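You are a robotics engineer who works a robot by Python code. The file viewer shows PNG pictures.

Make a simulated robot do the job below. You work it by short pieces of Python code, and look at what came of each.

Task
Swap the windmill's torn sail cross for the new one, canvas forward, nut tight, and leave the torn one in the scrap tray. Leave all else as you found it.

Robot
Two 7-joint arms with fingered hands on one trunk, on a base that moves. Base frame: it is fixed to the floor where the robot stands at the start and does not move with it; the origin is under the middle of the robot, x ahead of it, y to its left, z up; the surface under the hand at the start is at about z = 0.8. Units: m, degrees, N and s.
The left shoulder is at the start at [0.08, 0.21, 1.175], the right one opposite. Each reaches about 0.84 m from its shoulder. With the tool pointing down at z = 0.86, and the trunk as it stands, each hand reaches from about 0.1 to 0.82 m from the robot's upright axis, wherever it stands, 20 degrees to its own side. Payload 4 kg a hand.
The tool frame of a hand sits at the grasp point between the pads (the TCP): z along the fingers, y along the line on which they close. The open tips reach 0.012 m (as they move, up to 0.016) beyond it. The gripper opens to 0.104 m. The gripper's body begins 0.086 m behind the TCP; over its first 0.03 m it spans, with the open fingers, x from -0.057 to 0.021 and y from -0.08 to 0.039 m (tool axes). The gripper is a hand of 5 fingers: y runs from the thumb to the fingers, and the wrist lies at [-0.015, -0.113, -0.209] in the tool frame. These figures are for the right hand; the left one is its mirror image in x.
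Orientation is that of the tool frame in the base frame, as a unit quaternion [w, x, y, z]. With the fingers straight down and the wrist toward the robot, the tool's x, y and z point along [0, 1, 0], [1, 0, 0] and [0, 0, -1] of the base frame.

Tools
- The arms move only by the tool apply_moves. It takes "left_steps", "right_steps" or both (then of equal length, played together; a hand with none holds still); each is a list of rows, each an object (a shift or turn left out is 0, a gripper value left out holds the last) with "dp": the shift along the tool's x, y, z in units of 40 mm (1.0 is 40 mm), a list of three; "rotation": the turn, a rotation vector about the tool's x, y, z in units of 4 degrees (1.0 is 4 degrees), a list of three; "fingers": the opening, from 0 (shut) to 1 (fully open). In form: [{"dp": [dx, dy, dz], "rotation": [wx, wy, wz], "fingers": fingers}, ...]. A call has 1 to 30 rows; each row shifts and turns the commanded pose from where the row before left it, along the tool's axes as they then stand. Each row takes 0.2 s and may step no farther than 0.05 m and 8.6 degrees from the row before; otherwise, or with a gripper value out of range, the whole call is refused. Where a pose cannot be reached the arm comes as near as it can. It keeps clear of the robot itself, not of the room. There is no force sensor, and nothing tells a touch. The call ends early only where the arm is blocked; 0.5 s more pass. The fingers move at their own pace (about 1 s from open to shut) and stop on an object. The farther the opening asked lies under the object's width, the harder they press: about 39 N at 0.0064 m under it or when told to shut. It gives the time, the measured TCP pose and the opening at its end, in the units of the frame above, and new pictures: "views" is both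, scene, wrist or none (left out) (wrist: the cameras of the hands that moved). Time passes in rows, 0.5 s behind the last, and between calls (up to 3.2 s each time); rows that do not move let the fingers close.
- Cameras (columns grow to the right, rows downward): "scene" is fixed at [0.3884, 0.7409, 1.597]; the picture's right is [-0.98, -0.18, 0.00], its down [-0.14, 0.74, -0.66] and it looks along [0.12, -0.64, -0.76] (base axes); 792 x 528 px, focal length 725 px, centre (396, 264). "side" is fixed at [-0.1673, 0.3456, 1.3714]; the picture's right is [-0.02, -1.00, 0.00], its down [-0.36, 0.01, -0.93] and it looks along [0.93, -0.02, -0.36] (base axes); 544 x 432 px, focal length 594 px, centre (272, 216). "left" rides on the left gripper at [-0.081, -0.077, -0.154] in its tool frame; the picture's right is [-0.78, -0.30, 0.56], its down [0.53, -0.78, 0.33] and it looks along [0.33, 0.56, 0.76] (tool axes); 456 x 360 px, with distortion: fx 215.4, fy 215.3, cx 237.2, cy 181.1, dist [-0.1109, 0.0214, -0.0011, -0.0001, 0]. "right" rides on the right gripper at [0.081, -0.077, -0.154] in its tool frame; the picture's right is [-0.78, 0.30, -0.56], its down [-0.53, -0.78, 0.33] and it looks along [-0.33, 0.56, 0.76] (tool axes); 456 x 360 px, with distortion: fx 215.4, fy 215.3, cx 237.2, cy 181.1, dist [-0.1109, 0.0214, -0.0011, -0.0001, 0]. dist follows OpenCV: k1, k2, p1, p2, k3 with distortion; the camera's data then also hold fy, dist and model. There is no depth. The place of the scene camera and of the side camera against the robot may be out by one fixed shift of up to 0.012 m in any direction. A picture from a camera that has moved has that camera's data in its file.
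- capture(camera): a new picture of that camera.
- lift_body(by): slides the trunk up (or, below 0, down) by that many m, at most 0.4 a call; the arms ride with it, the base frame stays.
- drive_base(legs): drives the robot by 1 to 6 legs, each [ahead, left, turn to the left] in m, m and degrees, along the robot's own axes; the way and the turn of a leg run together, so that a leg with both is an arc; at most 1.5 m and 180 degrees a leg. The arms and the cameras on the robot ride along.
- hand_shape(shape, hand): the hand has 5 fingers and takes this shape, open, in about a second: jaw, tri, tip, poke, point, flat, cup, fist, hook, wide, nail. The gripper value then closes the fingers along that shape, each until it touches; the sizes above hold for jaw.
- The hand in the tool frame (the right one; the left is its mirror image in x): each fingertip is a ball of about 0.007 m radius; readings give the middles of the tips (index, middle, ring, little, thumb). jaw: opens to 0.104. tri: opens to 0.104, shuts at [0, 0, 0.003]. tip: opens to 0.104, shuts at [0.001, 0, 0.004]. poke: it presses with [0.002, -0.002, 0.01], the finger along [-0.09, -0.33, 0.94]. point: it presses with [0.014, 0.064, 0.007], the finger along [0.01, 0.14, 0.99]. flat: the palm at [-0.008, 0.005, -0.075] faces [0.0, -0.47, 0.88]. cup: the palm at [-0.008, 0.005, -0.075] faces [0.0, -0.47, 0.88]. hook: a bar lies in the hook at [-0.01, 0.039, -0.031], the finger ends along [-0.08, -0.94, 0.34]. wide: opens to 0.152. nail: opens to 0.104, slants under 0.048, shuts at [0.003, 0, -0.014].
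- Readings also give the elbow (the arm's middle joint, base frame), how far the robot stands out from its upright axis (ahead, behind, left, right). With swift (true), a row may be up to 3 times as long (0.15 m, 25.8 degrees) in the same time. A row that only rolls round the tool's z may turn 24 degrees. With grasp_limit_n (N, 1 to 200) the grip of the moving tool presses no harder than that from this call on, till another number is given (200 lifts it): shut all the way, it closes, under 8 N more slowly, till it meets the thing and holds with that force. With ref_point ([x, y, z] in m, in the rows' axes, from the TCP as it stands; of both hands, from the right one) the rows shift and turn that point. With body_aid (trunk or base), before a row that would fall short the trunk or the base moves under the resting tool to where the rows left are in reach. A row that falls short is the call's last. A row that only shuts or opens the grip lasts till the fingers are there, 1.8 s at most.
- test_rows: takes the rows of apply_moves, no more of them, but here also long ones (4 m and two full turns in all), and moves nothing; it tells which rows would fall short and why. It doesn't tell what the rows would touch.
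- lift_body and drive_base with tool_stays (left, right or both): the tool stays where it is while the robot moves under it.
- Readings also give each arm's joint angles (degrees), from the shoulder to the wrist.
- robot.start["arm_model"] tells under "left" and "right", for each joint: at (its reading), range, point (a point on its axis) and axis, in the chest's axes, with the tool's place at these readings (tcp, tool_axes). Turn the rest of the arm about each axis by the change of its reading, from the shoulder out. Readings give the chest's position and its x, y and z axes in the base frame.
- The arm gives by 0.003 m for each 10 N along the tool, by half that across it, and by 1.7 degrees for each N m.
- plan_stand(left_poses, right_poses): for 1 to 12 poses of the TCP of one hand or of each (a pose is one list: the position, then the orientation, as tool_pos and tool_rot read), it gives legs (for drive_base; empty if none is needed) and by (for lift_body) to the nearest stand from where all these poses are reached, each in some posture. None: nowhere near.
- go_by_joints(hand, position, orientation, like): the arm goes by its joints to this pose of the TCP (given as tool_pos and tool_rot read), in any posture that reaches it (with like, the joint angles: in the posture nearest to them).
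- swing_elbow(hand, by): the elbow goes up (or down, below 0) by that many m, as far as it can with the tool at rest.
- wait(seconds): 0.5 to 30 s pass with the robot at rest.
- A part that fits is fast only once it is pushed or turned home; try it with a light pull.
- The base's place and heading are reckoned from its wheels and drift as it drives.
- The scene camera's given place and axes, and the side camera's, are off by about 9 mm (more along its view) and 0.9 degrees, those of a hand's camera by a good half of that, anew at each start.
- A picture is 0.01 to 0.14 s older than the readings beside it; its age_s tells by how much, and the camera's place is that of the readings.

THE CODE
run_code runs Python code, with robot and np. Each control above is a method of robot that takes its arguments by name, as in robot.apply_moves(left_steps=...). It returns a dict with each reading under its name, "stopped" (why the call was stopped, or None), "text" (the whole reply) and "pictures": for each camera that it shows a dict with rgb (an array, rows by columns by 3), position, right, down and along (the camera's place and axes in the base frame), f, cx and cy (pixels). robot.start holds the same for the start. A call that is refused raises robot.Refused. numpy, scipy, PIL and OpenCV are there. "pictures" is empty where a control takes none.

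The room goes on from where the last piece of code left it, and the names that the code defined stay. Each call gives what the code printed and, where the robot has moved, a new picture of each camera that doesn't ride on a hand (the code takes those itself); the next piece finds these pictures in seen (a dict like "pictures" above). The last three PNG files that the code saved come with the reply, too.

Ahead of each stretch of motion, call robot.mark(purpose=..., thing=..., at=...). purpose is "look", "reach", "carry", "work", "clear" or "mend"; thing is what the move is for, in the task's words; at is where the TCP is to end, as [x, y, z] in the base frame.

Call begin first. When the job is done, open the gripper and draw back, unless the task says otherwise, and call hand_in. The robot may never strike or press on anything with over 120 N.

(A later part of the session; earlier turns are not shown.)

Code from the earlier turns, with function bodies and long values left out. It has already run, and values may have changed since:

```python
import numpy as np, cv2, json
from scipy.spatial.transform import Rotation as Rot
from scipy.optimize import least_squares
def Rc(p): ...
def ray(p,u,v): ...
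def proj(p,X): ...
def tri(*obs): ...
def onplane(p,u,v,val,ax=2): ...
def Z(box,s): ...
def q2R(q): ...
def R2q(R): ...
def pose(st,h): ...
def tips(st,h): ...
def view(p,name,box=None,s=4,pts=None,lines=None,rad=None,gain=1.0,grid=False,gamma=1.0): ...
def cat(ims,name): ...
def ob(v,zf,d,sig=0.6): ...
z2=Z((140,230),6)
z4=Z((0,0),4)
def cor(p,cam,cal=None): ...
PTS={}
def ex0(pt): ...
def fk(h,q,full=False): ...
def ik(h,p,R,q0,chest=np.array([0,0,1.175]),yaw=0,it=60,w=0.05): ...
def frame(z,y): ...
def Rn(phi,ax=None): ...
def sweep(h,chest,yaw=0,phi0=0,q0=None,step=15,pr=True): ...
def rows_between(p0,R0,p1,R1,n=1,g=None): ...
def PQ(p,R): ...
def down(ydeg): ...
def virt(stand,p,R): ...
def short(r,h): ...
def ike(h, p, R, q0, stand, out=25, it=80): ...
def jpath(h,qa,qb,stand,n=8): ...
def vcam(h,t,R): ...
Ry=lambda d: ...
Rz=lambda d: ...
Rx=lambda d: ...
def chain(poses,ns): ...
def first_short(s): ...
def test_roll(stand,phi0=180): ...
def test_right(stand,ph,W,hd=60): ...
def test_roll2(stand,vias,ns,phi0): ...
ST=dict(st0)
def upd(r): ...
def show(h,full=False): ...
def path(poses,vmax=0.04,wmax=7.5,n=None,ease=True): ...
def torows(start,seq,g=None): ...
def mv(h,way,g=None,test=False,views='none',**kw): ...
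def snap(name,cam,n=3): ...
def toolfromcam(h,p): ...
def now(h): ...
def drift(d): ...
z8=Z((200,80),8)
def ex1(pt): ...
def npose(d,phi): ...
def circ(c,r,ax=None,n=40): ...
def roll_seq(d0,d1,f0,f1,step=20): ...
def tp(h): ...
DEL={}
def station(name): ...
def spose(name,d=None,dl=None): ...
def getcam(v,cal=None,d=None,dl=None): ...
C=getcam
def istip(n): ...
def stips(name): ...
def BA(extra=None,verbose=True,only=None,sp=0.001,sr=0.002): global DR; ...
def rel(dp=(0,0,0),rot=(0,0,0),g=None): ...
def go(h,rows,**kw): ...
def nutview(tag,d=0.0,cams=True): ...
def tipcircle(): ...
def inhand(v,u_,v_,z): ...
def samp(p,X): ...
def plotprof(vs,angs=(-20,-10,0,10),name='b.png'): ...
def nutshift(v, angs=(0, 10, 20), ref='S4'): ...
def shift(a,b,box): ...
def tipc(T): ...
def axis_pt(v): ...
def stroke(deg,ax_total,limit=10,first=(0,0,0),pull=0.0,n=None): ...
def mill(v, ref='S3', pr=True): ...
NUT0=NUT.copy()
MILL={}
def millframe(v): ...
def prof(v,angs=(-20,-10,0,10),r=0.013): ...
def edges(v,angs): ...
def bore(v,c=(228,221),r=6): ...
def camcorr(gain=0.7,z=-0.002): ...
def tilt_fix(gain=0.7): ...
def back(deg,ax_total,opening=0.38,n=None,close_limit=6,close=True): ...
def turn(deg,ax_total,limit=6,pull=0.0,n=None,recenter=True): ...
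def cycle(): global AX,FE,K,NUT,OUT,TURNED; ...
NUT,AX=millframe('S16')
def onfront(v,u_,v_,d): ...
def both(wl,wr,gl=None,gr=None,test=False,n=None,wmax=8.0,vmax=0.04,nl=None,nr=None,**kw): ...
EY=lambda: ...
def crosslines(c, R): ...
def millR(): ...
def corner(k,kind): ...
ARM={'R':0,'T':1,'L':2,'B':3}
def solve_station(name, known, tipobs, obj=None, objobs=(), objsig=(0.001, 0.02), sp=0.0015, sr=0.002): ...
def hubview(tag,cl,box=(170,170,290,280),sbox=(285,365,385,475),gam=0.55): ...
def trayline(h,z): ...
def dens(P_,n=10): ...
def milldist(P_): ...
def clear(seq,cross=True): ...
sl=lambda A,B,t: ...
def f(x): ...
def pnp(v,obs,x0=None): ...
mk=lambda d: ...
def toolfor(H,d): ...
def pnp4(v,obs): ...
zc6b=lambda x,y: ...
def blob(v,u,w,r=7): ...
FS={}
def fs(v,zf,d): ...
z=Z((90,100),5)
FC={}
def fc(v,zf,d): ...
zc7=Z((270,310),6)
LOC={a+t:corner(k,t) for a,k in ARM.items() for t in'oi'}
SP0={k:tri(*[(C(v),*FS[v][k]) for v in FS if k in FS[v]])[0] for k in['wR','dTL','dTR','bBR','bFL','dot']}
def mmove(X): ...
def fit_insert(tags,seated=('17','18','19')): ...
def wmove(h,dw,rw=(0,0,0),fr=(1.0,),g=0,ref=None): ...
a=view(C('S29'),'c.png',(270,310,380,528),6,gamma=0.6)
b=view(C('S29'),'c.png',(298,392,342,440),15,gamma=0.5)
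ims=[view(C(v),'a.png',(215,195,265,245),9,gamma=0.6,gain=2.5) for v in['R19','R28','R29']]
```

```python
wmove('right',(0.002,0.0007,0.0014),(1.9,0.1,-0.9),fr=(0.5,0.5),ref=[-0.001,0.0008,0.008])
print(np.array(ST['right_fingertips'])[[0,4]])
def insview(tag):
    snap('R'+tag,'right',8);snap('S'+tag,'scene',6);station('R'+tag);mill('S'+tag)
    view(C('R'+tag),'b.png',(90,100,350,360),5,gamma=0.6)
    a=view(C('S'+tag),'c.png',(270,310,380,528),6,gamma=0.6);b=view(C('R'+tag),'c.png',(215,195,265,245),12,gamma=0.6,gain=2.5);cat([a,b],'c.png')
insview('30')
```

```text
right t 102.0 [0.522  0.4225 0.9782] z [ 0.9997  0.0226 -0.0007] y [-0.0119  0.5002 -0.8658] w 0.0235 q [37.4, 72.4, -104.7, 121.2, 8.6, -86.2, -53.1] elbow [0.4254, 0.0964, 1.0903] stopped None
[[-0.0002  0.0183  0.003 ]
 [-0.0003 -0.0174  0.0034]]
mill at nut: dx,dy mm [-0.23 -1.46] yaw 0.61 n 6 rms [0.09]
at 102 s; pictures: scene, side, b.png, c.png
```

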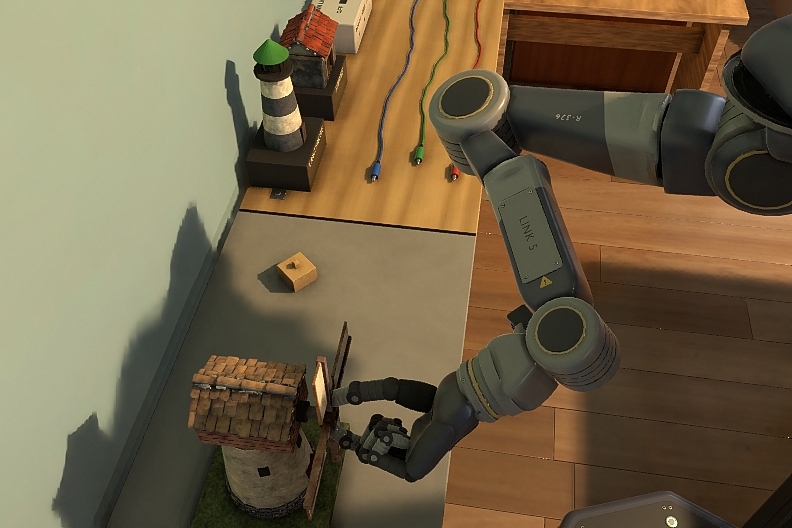

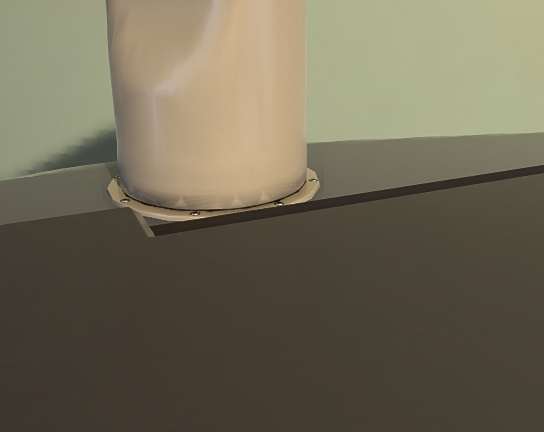

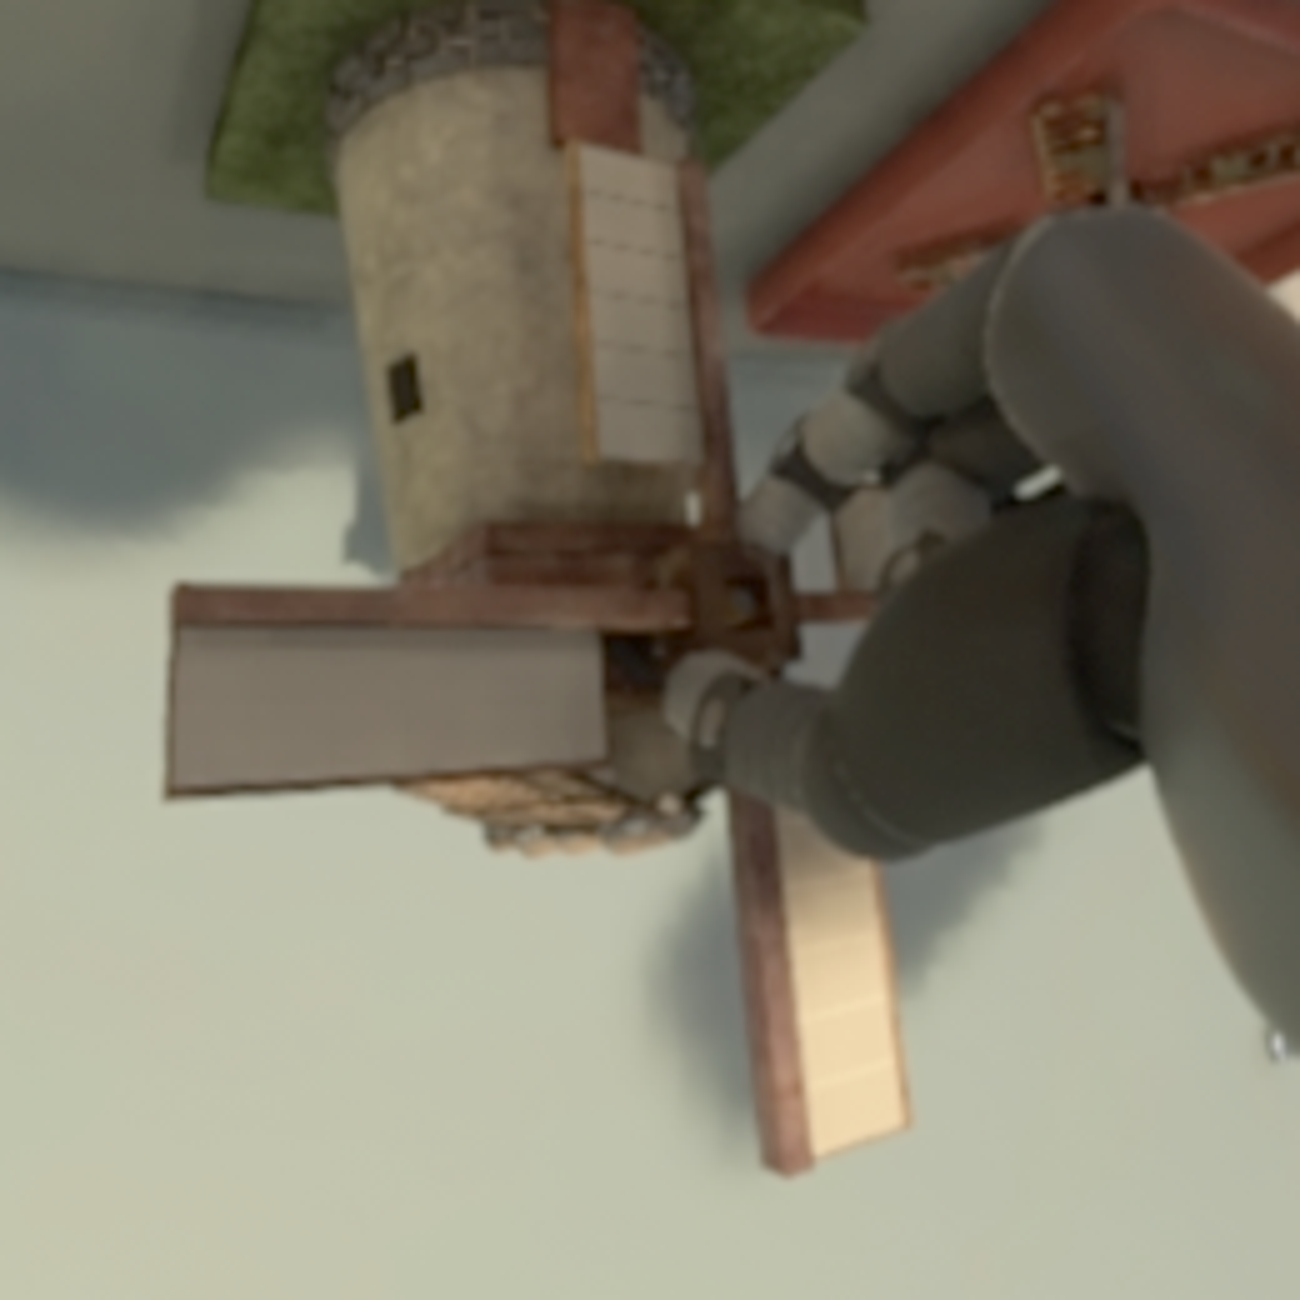

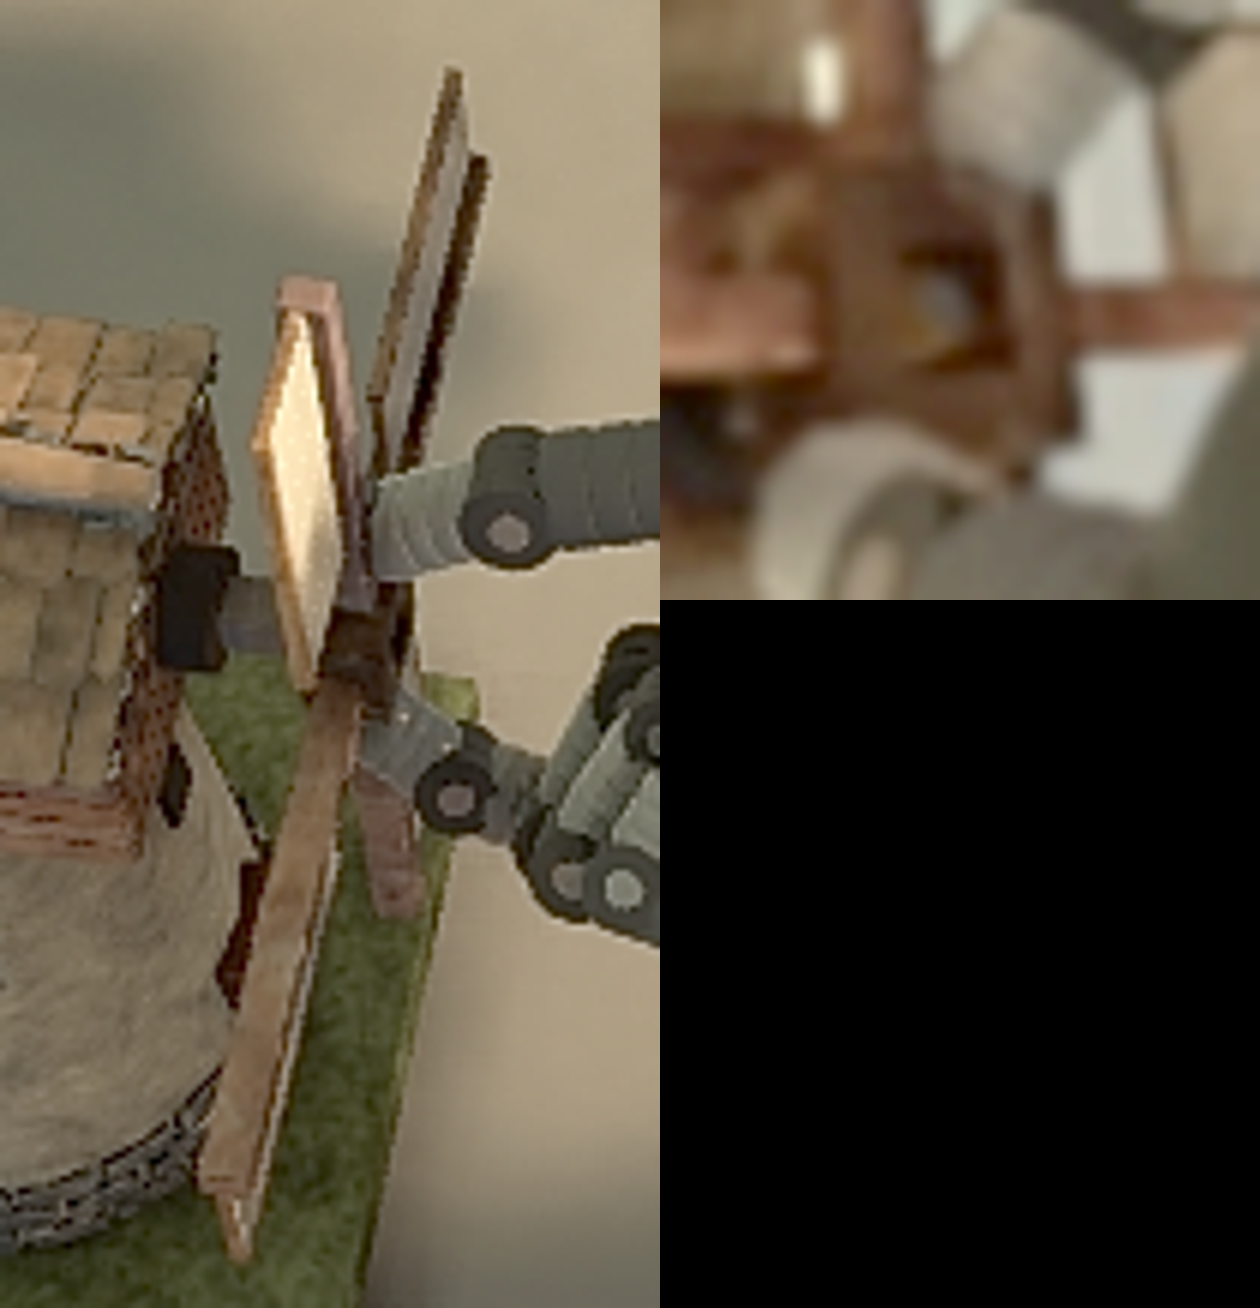

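```python
fs('R30',z,{'wR':(405,388),'dTL':(553,140),'bBR':(208,196),'bFL':(868,20),'dot':(669,803)})
fc('R30',z,{'Bo':(569,140),'Ro':(165,797),'To':(912,1126),'Bi':(586,463),'Ri':(607,763),'hub':(751,601)})
fc('S30',zc7,{'Ro':(454,68),'Rs':(492,159),'Ts':(307,281),'To':(252,448),'Lo':(240,1260),'Ls':(226,1185),'Bs':(397,919)})
cp=fit_insert(['17','18','19','20','28','29','30'])
```

```text
[('R17', 0.6), ('S17', 0.2), ('st17', 0.5), ('R18', 0.7), ('st18', 0.3), ('R19', 0.4), ('S19', 0.2), ('st19', 0.6), ('R20', 0.3), ('S20', 0.2), ('st20', 0.4), ('R28', 0.4), ('S28', 0.3), ('st28', 0.6), ('R29', 0.4), ('S29', 0.3), ('st29', 1.3), ('R30', 0.5), ('S30', 0.4), ('st30', 0.5)]
20 cross vs seat (along,left,up) mm [-46.2   -1.91  -1.13] +- [0.19 0.22 0.33] deg [-0.48 -0.33 -0.65] delta [-0.2 -0.9 -1.1]
28 cross vs seat (along,left,up) mm [-41.71  -0.08  -0.3 ] +- [0.19 0.21 0.33] deg [-0.12  0.19  0.74] delta [-0.6 -0.4 -0.8]
29 cross vs seat (along,left,up) mm [-16.2   -0.55  -0.88] +- [0.2  0.21 0.31] deg [-1.94 -0.1   1.03] delta [ 0.5 -0.1 -1.9]
30 cross vs seat (along,left,up) mm [-14.82   0.22   0.3 ] +- [0.2  0.2  0.31] deg [ 1.59  0.29 -0.28] delta [ 0.3  0.5 -1.6]
at 102 s; pictures: none, as the robot has not moved
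```

```python
R=now('right')[1];MF=np.array([AX,EY(),[0,0,1]]).T
T_=lambda v:R.T@MF@np.array(v,float)
go('right',[rel(T_((0.001,-0.0001,0.0002)),T_((-1.55,-0.2,0.2)),g=0),rel(T_((0.002,0,0)),g=0),rel(T_((0.0025,0,0)),g=0)],ref_point=[-0.0003,0.0008,0.008])
print(np.array(ST['right_fingertips'])[[0,4]])
insview('31')
```

```text
right t 102.9 [0.5281 0.4227 0.9767] z [0.9997 0.0241 0.0033] y [-0.0087  0.4777 -0.8785] w 0.0235 q [37.1, 73.0, -104.4, 120.1, 9.6, -85.9, -54.4] elbow [0.4304, 0.0984, 1.092] stopped None
[[-0.0002  0.0183  0.003 ]
 [-0.0003 -0.0174  0.0034]]
mill at nut: dx,dy mm [-0.23 -1.46] yaw 0.61 n 6 rms [0.1]
at 103 s; pictures: scene, side, b.png, c.png
```

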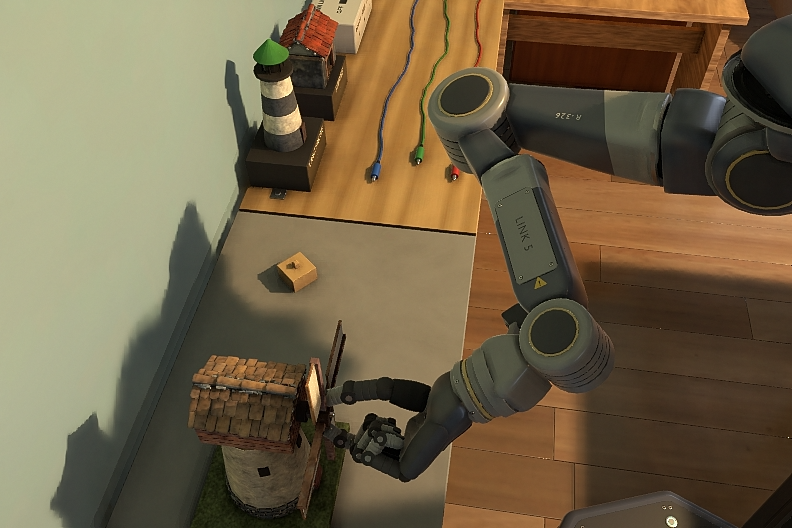

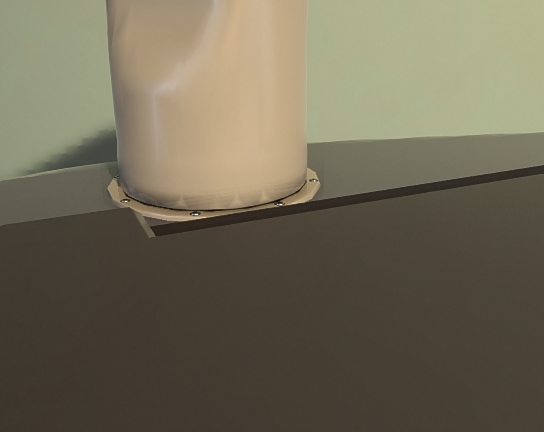

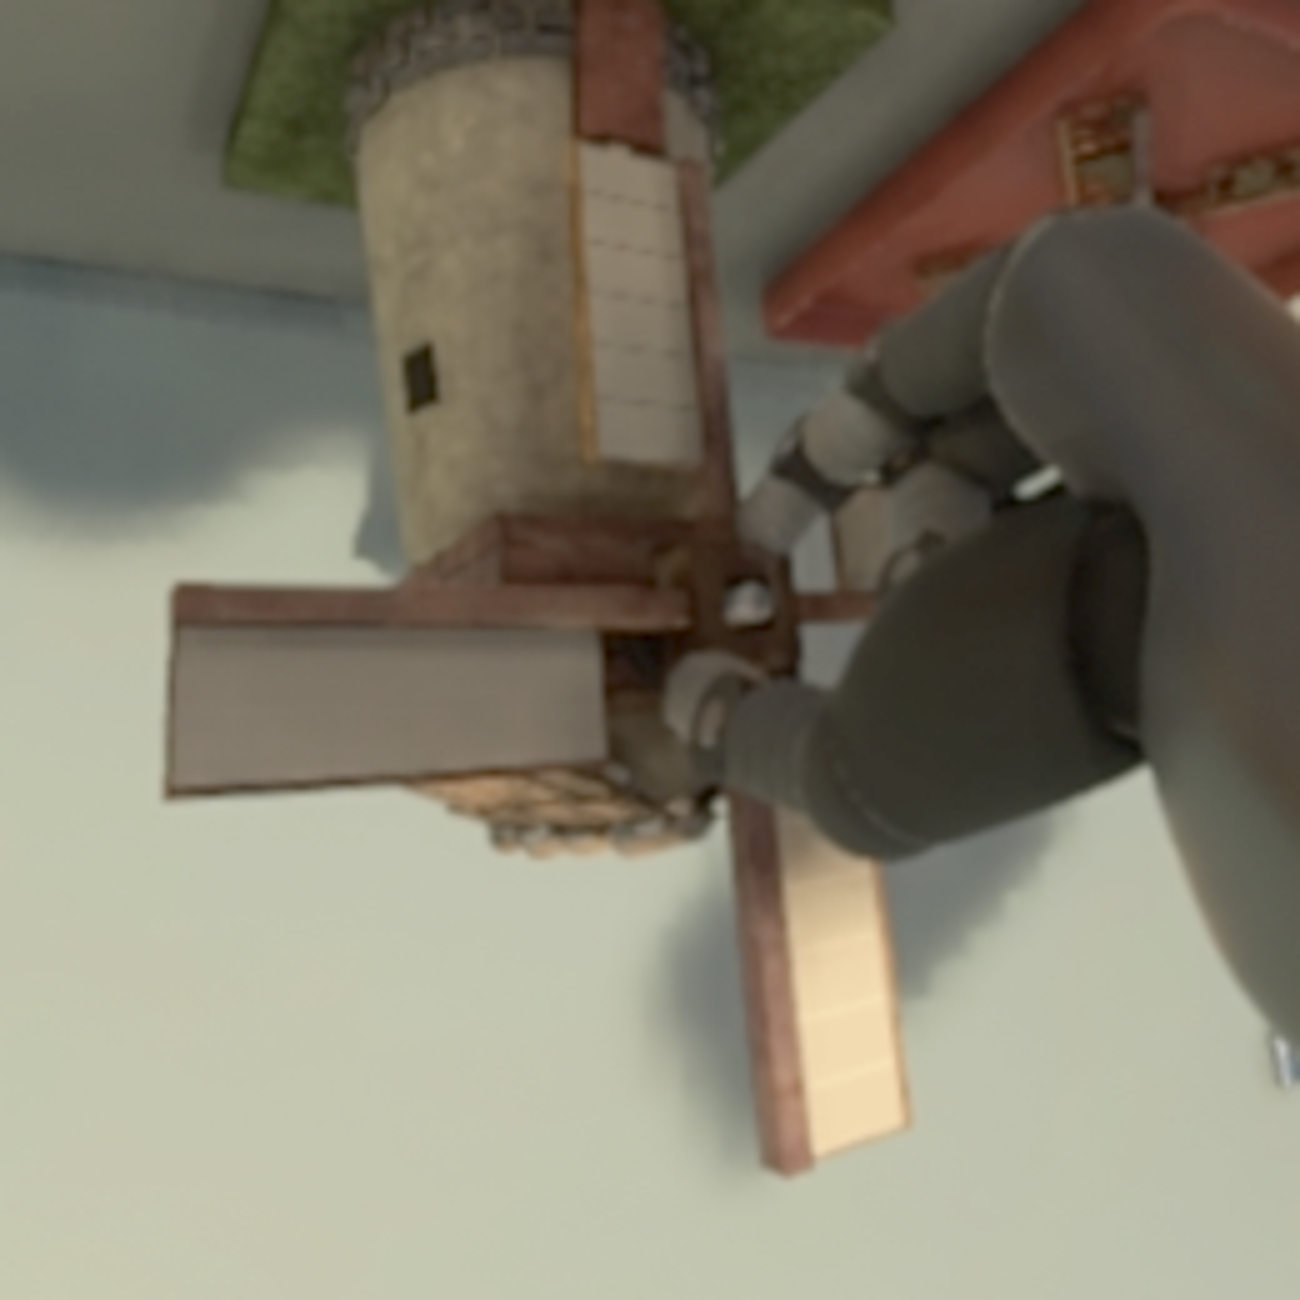

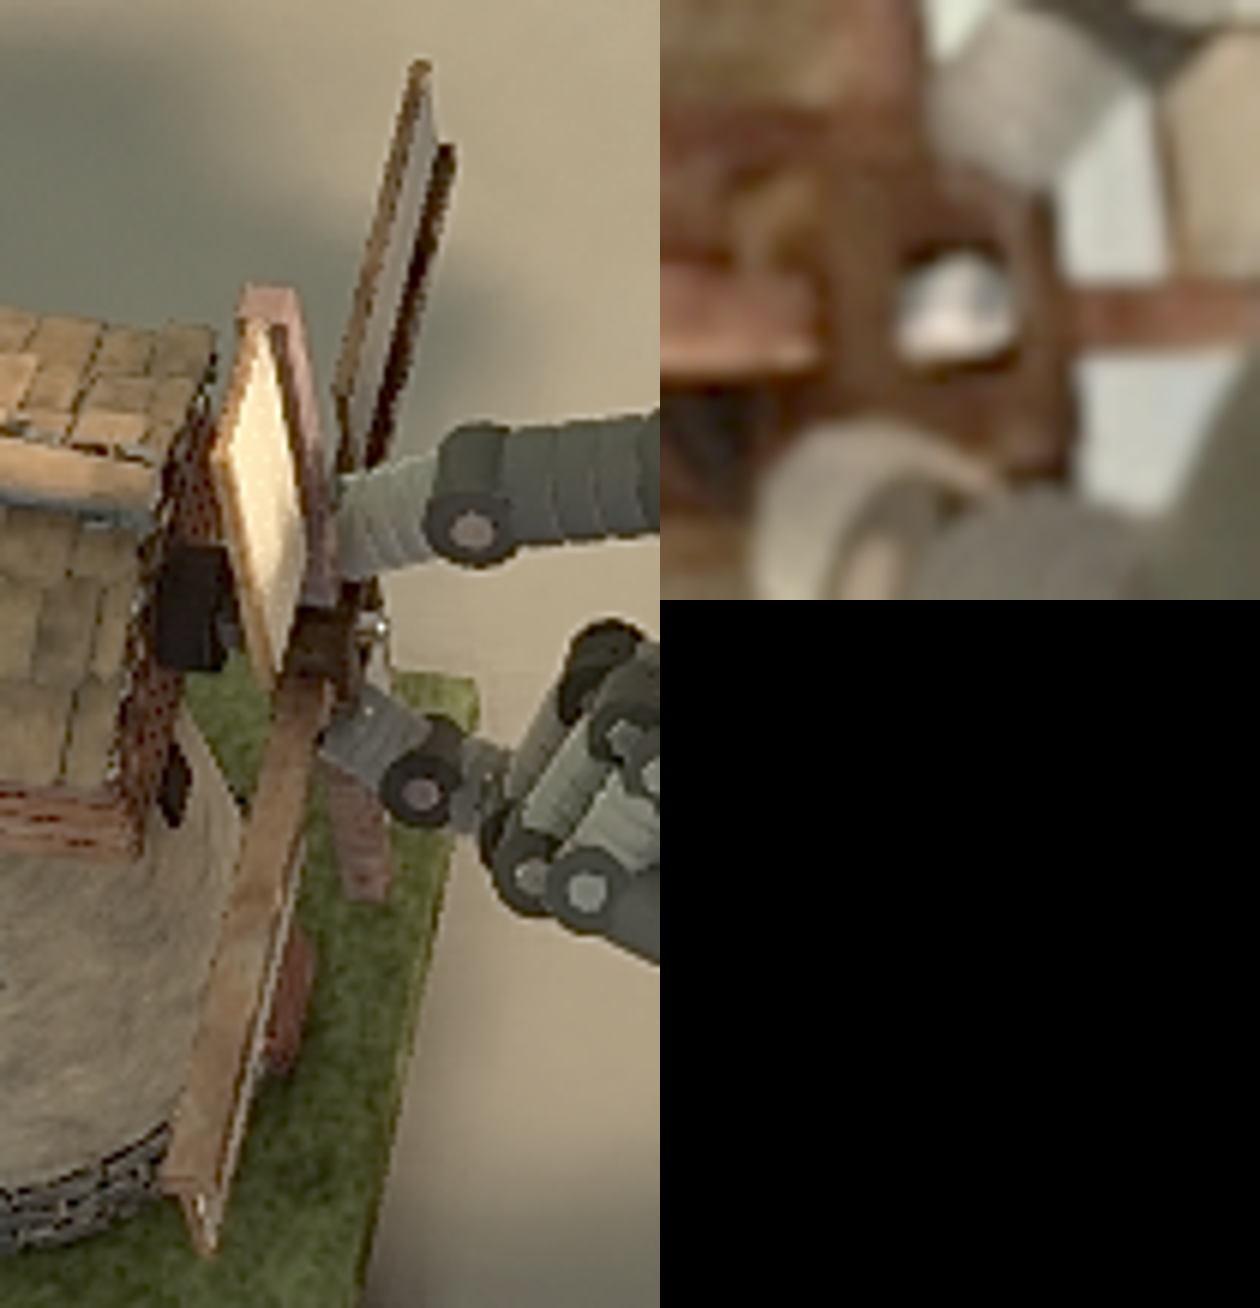

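```python
robot.mark(purpose='carry',thing='new sail cross',at=list(map(float,NUT+0.0145*AX)))
wmove('right',(0.0103,0.0001,0.0002),fr=(0.3,0.35,0.22,0.13))
print(np.array(ST['right_fingertips'])[[0,4]])
insview('32')
```

```text
right t 104.1 [0.5372 0.4242 0.9772] z [0.9997 0.0248 0.0042] y [-0.0082  0.4769 -0.8789] w 0.0235 q [37.4, 74.6, -104.0, 118.8, 11.2, -83.9, -54.5] elbow [0.4314, 0.097, 1.0974] stopped None
[[-0.0002  0.0183  0.003 ]
 [-0.0003 -0.0174  0.0034]]
mill at nut: dx,dy mm [-0.24 -1.42] yaw 0.56 n 6 rms [0.11]
at 104 s; pictures: scene, side, b.png, c.png
```

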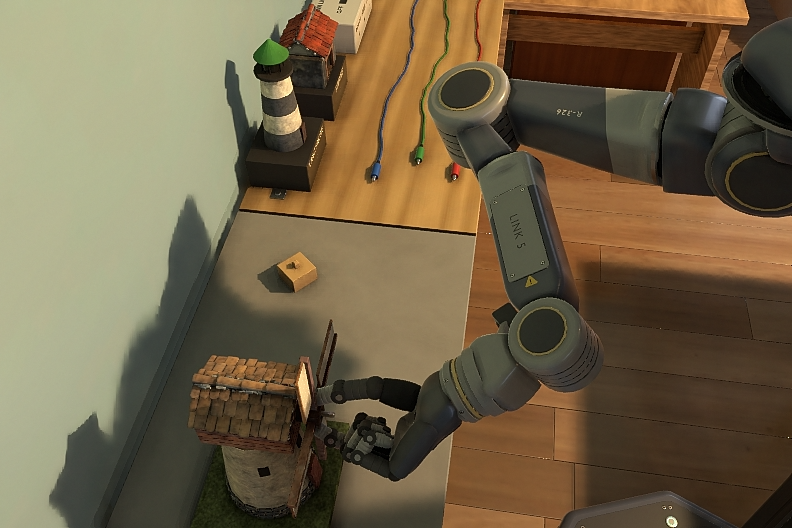

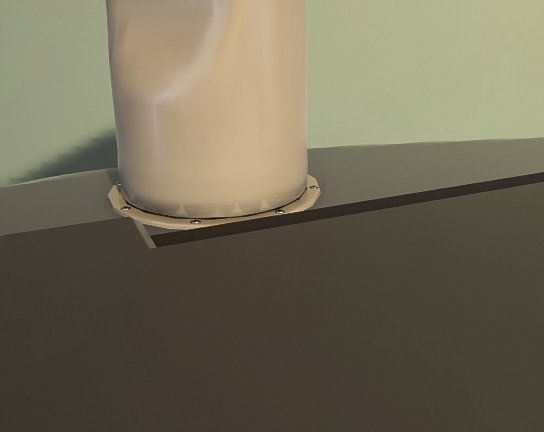

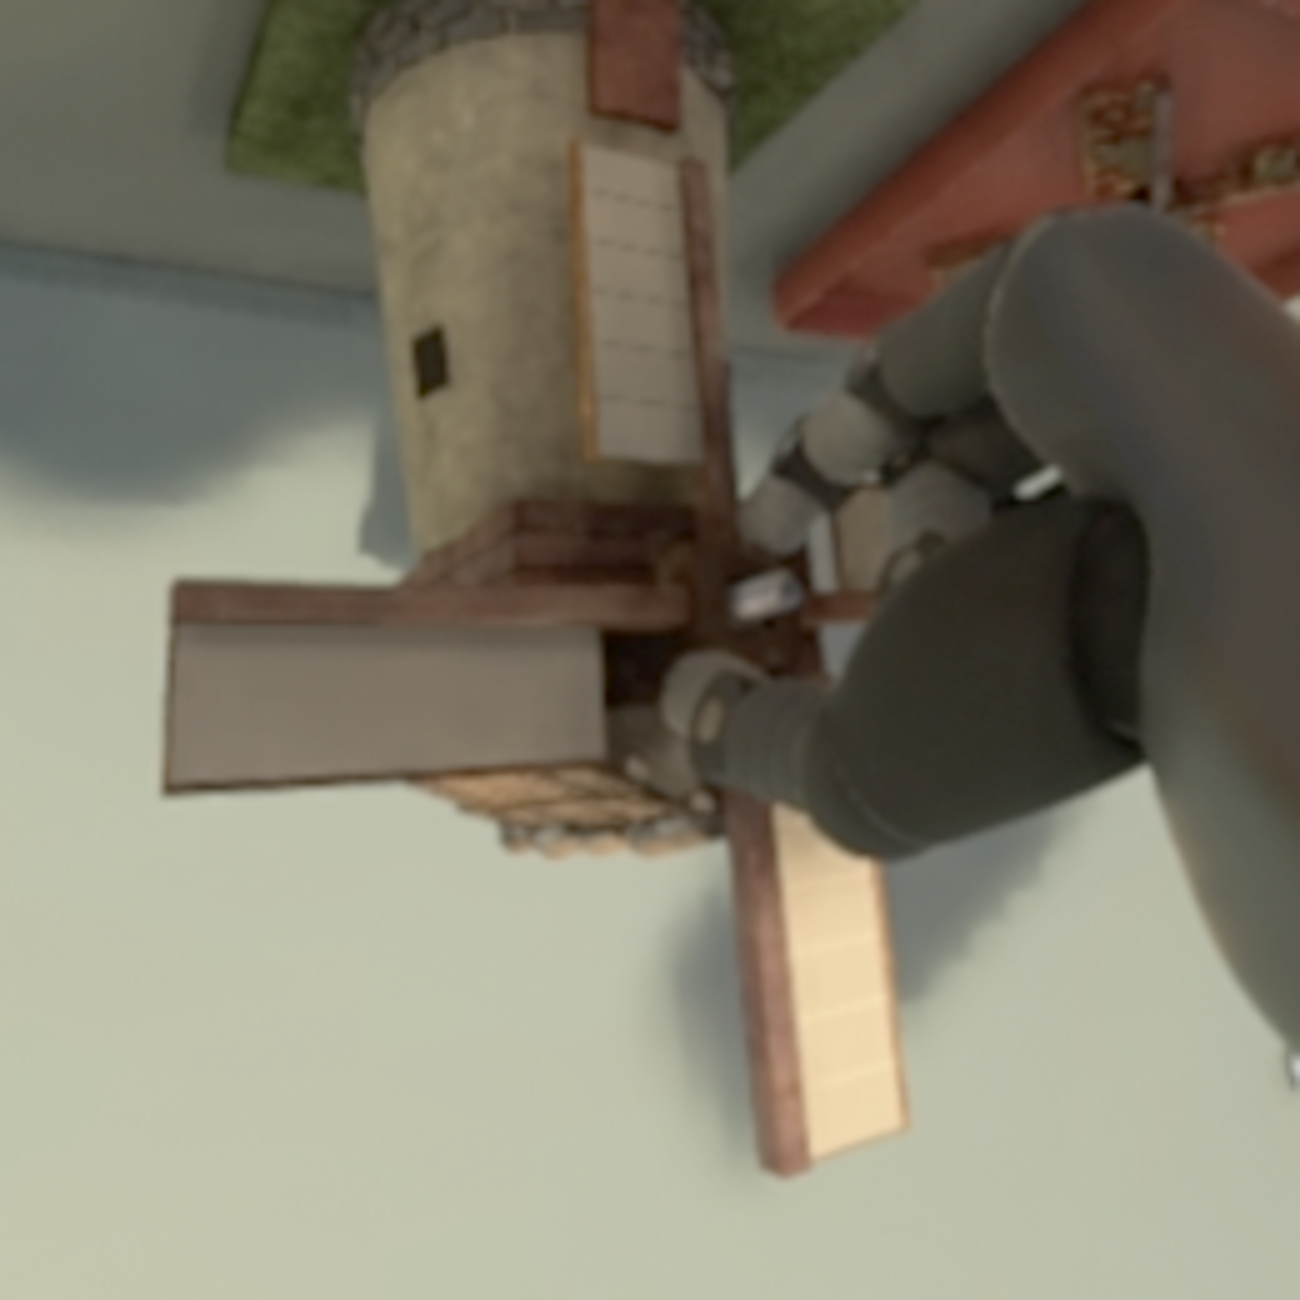

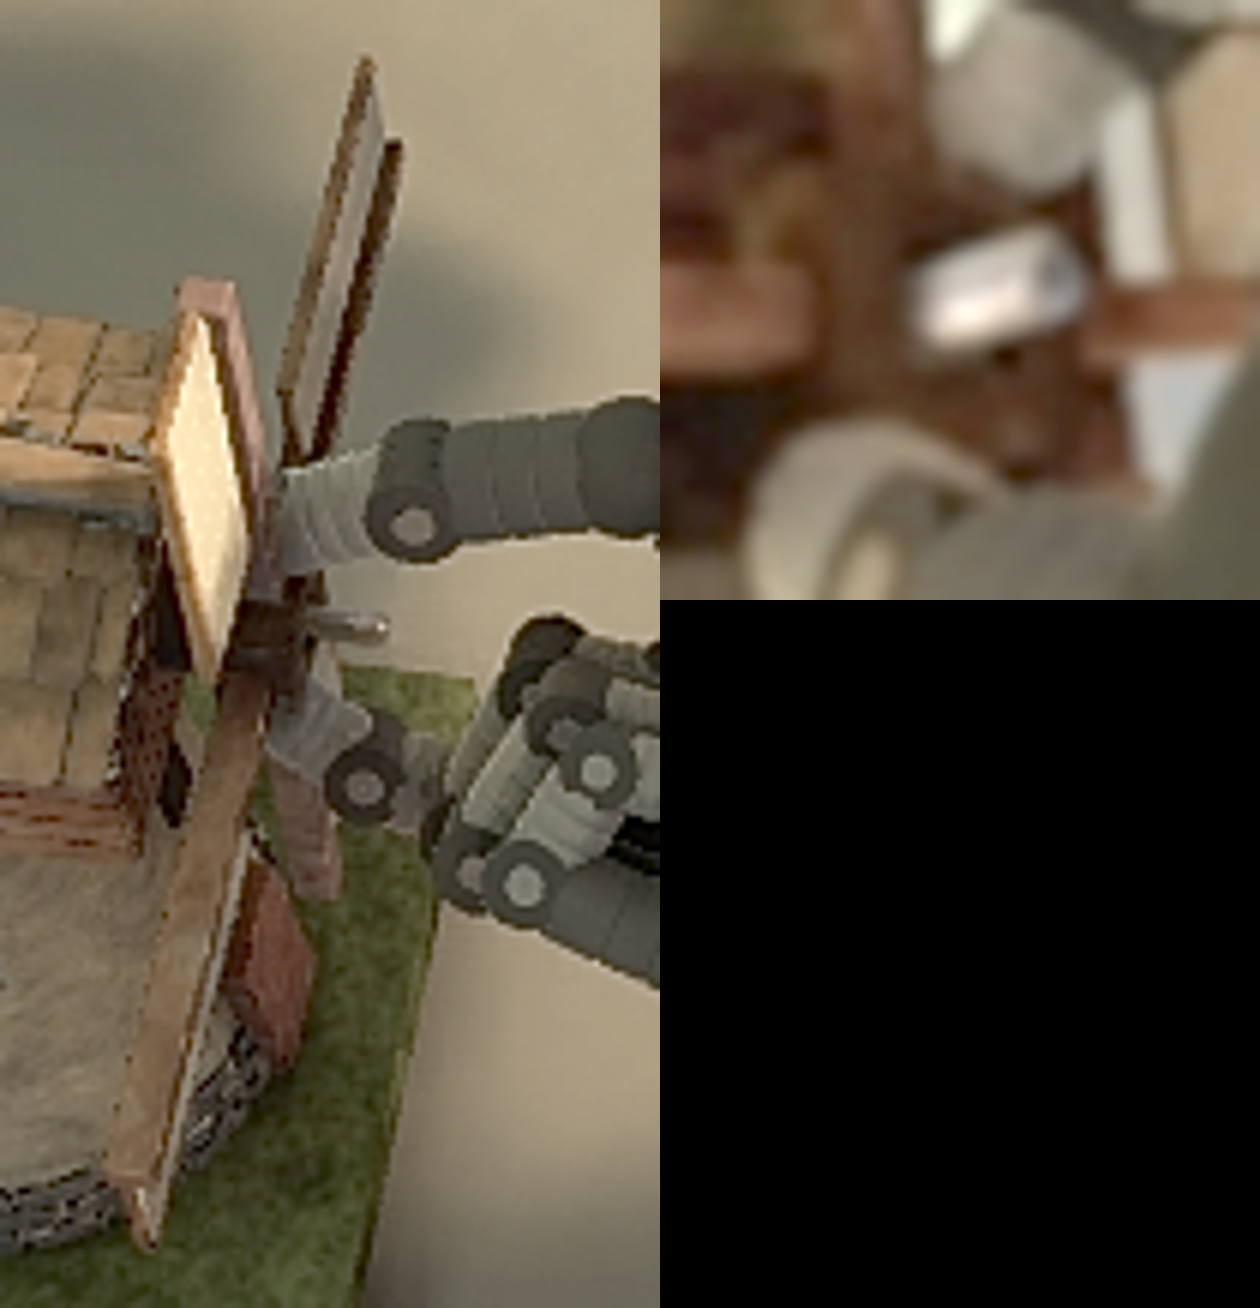

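```python
robot.mark(purpose='clear',thing='new sail cross',at=list(map(float,NUT-0.03*AX)))
go('right',[rel(g=0.42),rel((0,0,-0.006)),rel((0,0,-0.016)),rel((0,0,-0.022))])
snap('S33','scene',6);snap('R33','right',6);station('R33');snap('L33','left',8);station('L33');mill('S33')
a=view(C('S33'),'c.png',(270,310,380,528),6,gamma=0.6);b=view(C('S17'),'c.png',(270,310,380,528),6,gamma=0.6);cat([a,b],'c.png')
ims=[view(C(v),'a.png',(205,190,265,250),8,gamma=0.55) for v in['L14','L16','L33']];cat(ims,'a.png')
view(C('R33'),'b.png',(60,110,320,360),4,gamma=0.6)
print(np.array(ST['left_fingertips'])[[0,1,4]])
```

```text
right t 106.2 [0.4929 0.4225 0.9768] z [0.9997 0.0249 0.0049] y [-0.0076  0.4798 -0.8773] w 0.044 q [33.7, 72.1, -105.9, 124.4, 8.2, -93.1, -51.1] elbow [0.4314, 0.1153, 1.084] stopped None
mill at nut: dx,dy mm [-0.25 -1.4 ] yaw 0.55 n 6 rms [0.12]
[[-0.0084  0.017   0.0045]
 [ 0.0093  0.0182  0.0033]
 [ 0.0007 -0.0169  0.0018]]
at 106 s; pictures: scene, side, c.png, a.png, b.png
```

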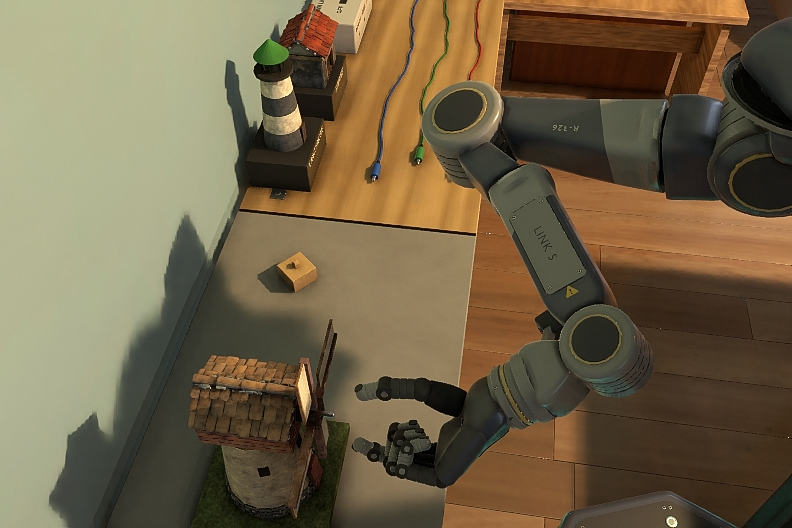

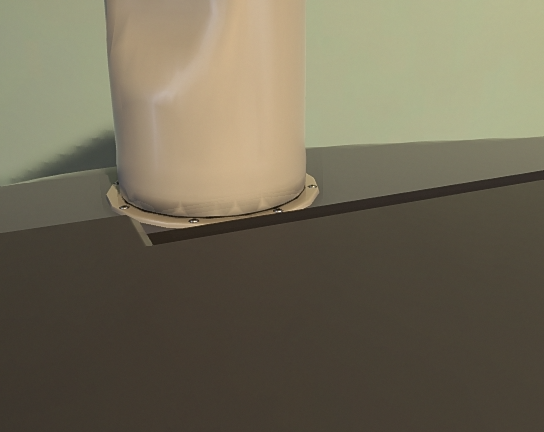

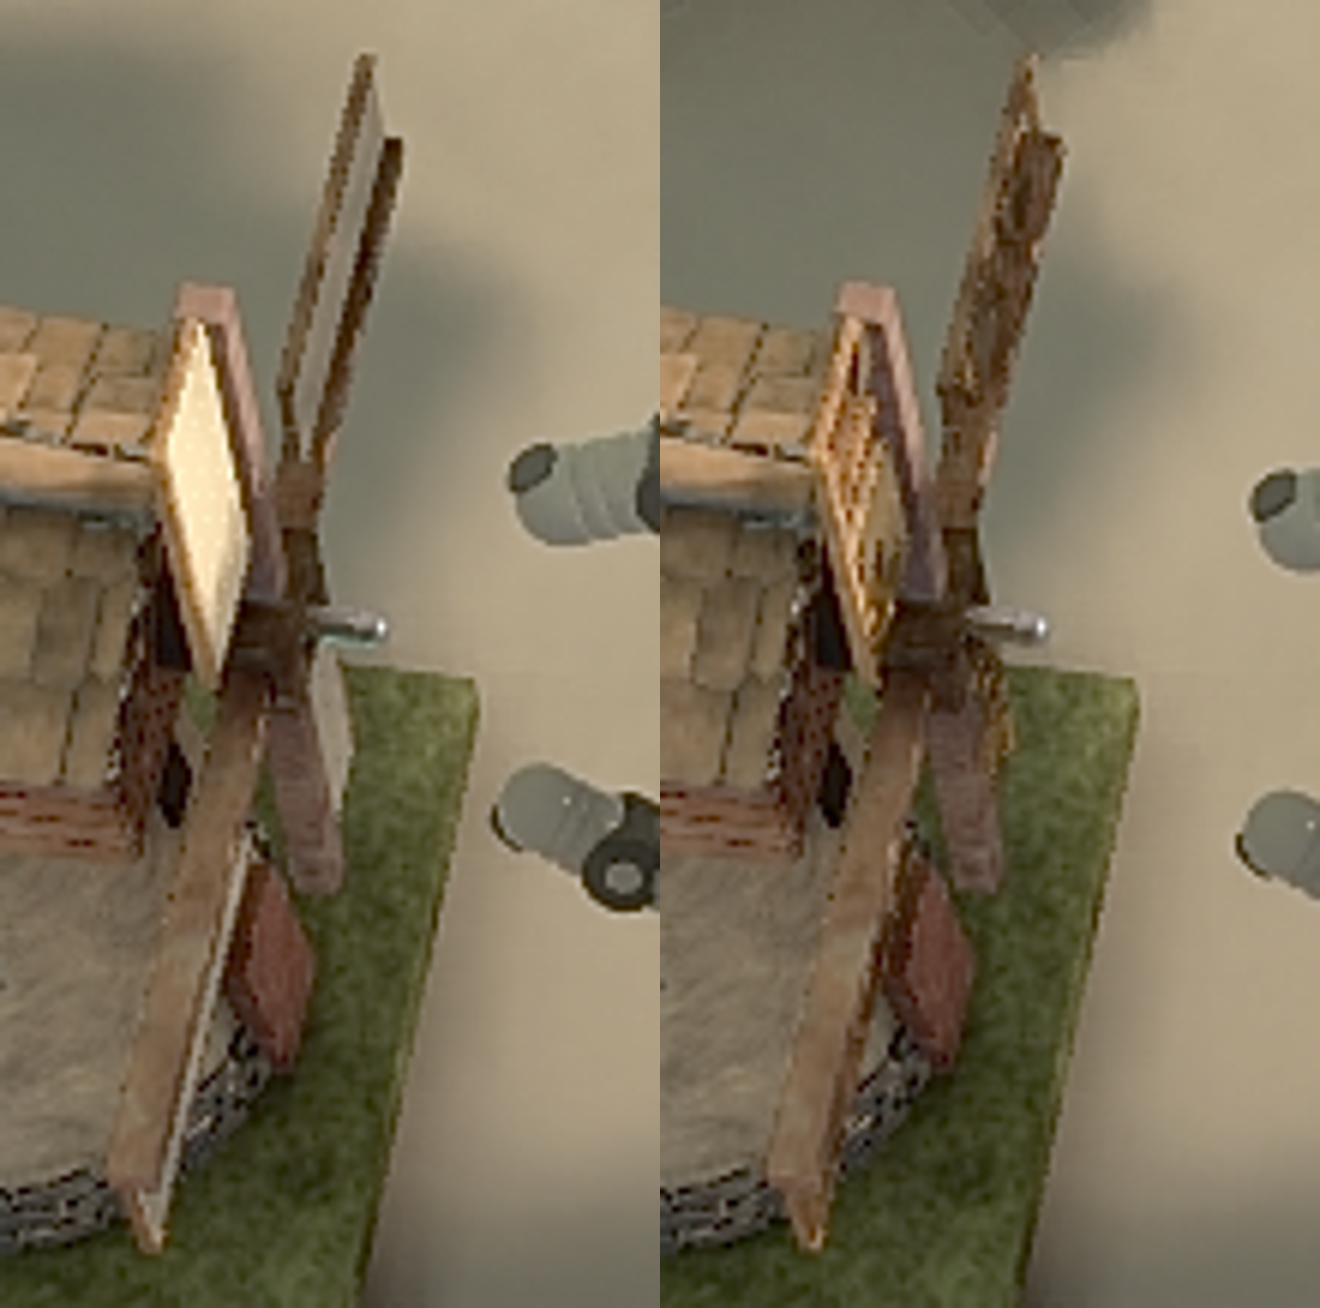

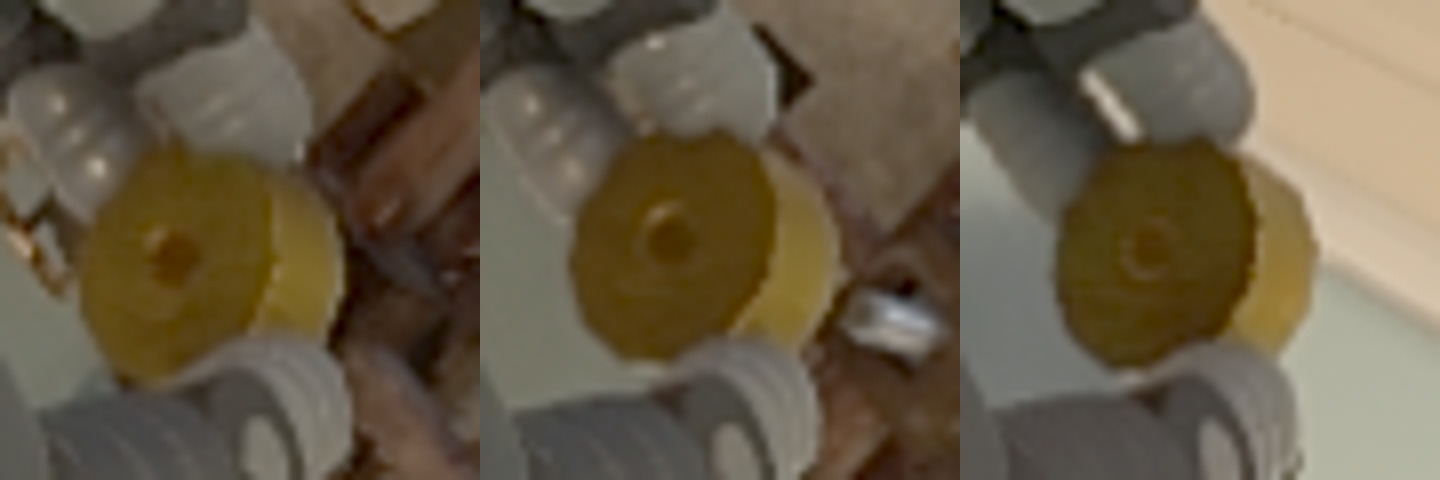

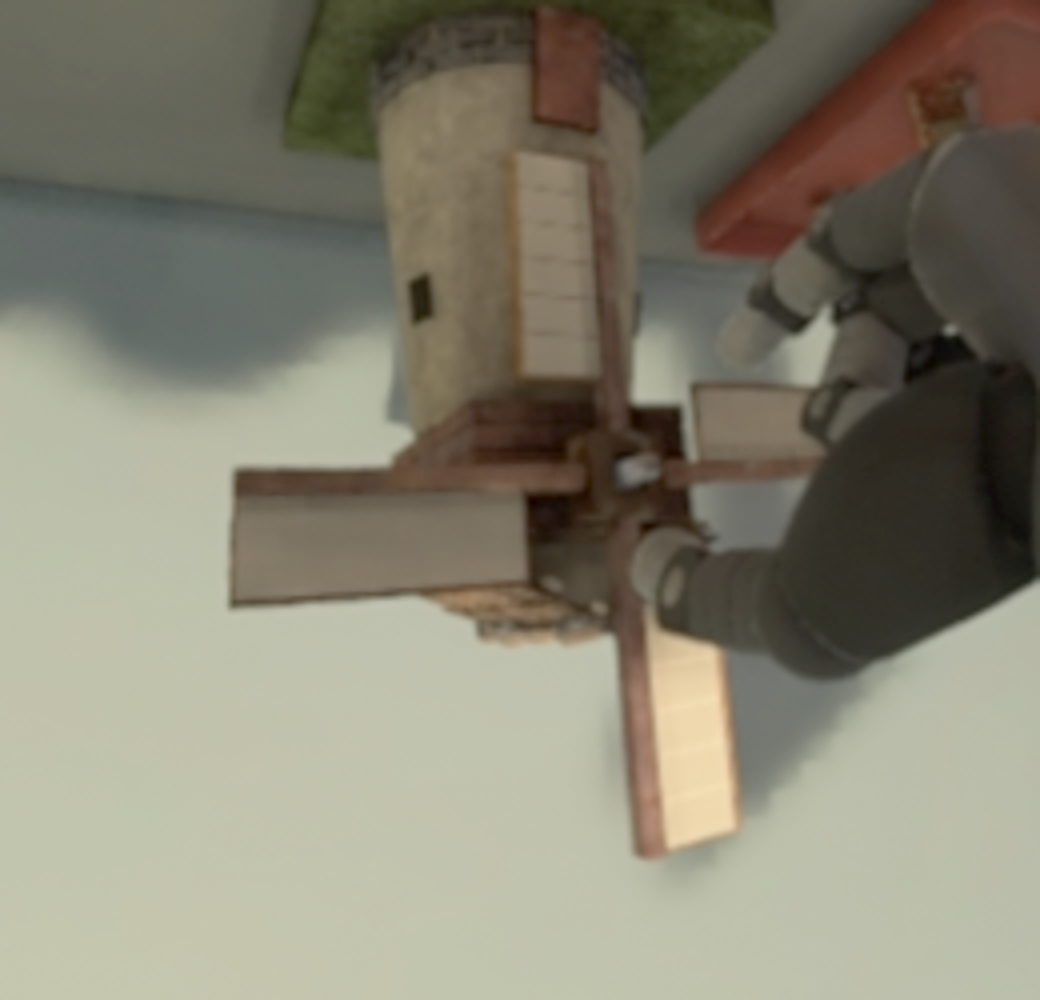

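```python
Rr_=now('right')[1];WR=(np.array([0.51,0.10,1.03]),Ry(-35)@down(95))
wr=[(np.array([0.482,0.29,0.995]),sl(Rr_,WR[1],0.4)),WR]
LG=(NUT-0.033*AX,Rn(18))
wl=[(np.array([0.44,0.56,0.975]),Rz(16)@Rn(24)),LG]
sL,sR=now('left'),now('right')
a=path([sL]+wl,n=15);b=path([sR]+wr,n=13)
a=[sL]*2+a;b=b+[b[-1]]*4
ra,rb=torows(sL,a),torows(sR,b)
t=robot.test_rows(left_steps=ra,right_steps=rb);s=[short(t,h) for h in('left','right')]
KP=lambda p,R,sx:p+np.array([[0,0,0],[0,0,-0.08],[-0.015*sx,-0.06,-0.14],[-0.015*sx,-0.113,-0.209],[0.081*sx,-0.077,-0.154]])@R.T
dm=min(np.linalg.norm(KP(*x,-1)[:,None]-KP(*y,1)[None],axis=2).min() for x,y in zip(a,b))
fx=max((p+R@[0,0.03,0.01])[0] for p,R in b if p[1]>0.28)
print(s,dm,fx,max(np.linalg.norm(r['dp']) for r in ra+rb),max(np.linalg.norm(r['rotation']) for r in ra+rb))
def nview(tag,d):
    snap('L'+tag,'left',8);snap('S'+tag,'scene',8);station('L'+tag);mill('S'+tag)
    a=view(C('L'+tag),'a.png',(205,190,285,260),9,gamma=0.55)
    b=view(C('S'+tag),'a.png',(305,385,385,455),9,gamma=0.6);cat([a,b],'a.png')
if not any(s) and dm>0.18:
    robot.mark(purpose='carry',thing='nut',at=list(map(float,LG[0])))
    upd(robot.apply_moves(left_steps=ra,right_steps=rb));show('left');show('right')
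    nview('34',0.033);print(np.array(ST['left_fingertips'])[[0,1,4]])
    view(C('L34'),'b.png',(140,100,380,340),5,gamma=0.6)
```

```text
[None, None] 0.24058239774399573 0.4998025497598507 0.7692247797644007 1.6208354800379579
left t 110.3 [0.4877 0.4211 0.9721] z [0.9987 0.0503 0.0015] y [-0.0143  0.3118 -0.95  ] w 0.0207 q [-48.2, 27.2, -14.7, 96.4, 143.0, 87.1, 24.2] elbow [0.1032, 0.5324, 0.8987] stopped None
right t 110.3 [0.5105 0.1011 1.03  ] z [ 0.5779 -0.0059 -0.8161] y [-0.0663  0.9963 -0.0541] w 0.044 q [101.3, 61.2, -53.7, 107.1, 97.2, -92.0, -84.9] elbow [0.187, -0.0677, 1.0208] stopped None
mill at nut: dx,dy mm [-0.26 -1.39] yaw 0.53 n 6 rms [0.13]
[[-0.0084  0.017   0.0045]
 [ 0.0093  0.0182  0.0033]
 [ 0.0007 -0.0169  0.0018]]
at 110 s; pictures: scene, side, a.png, b.png
```

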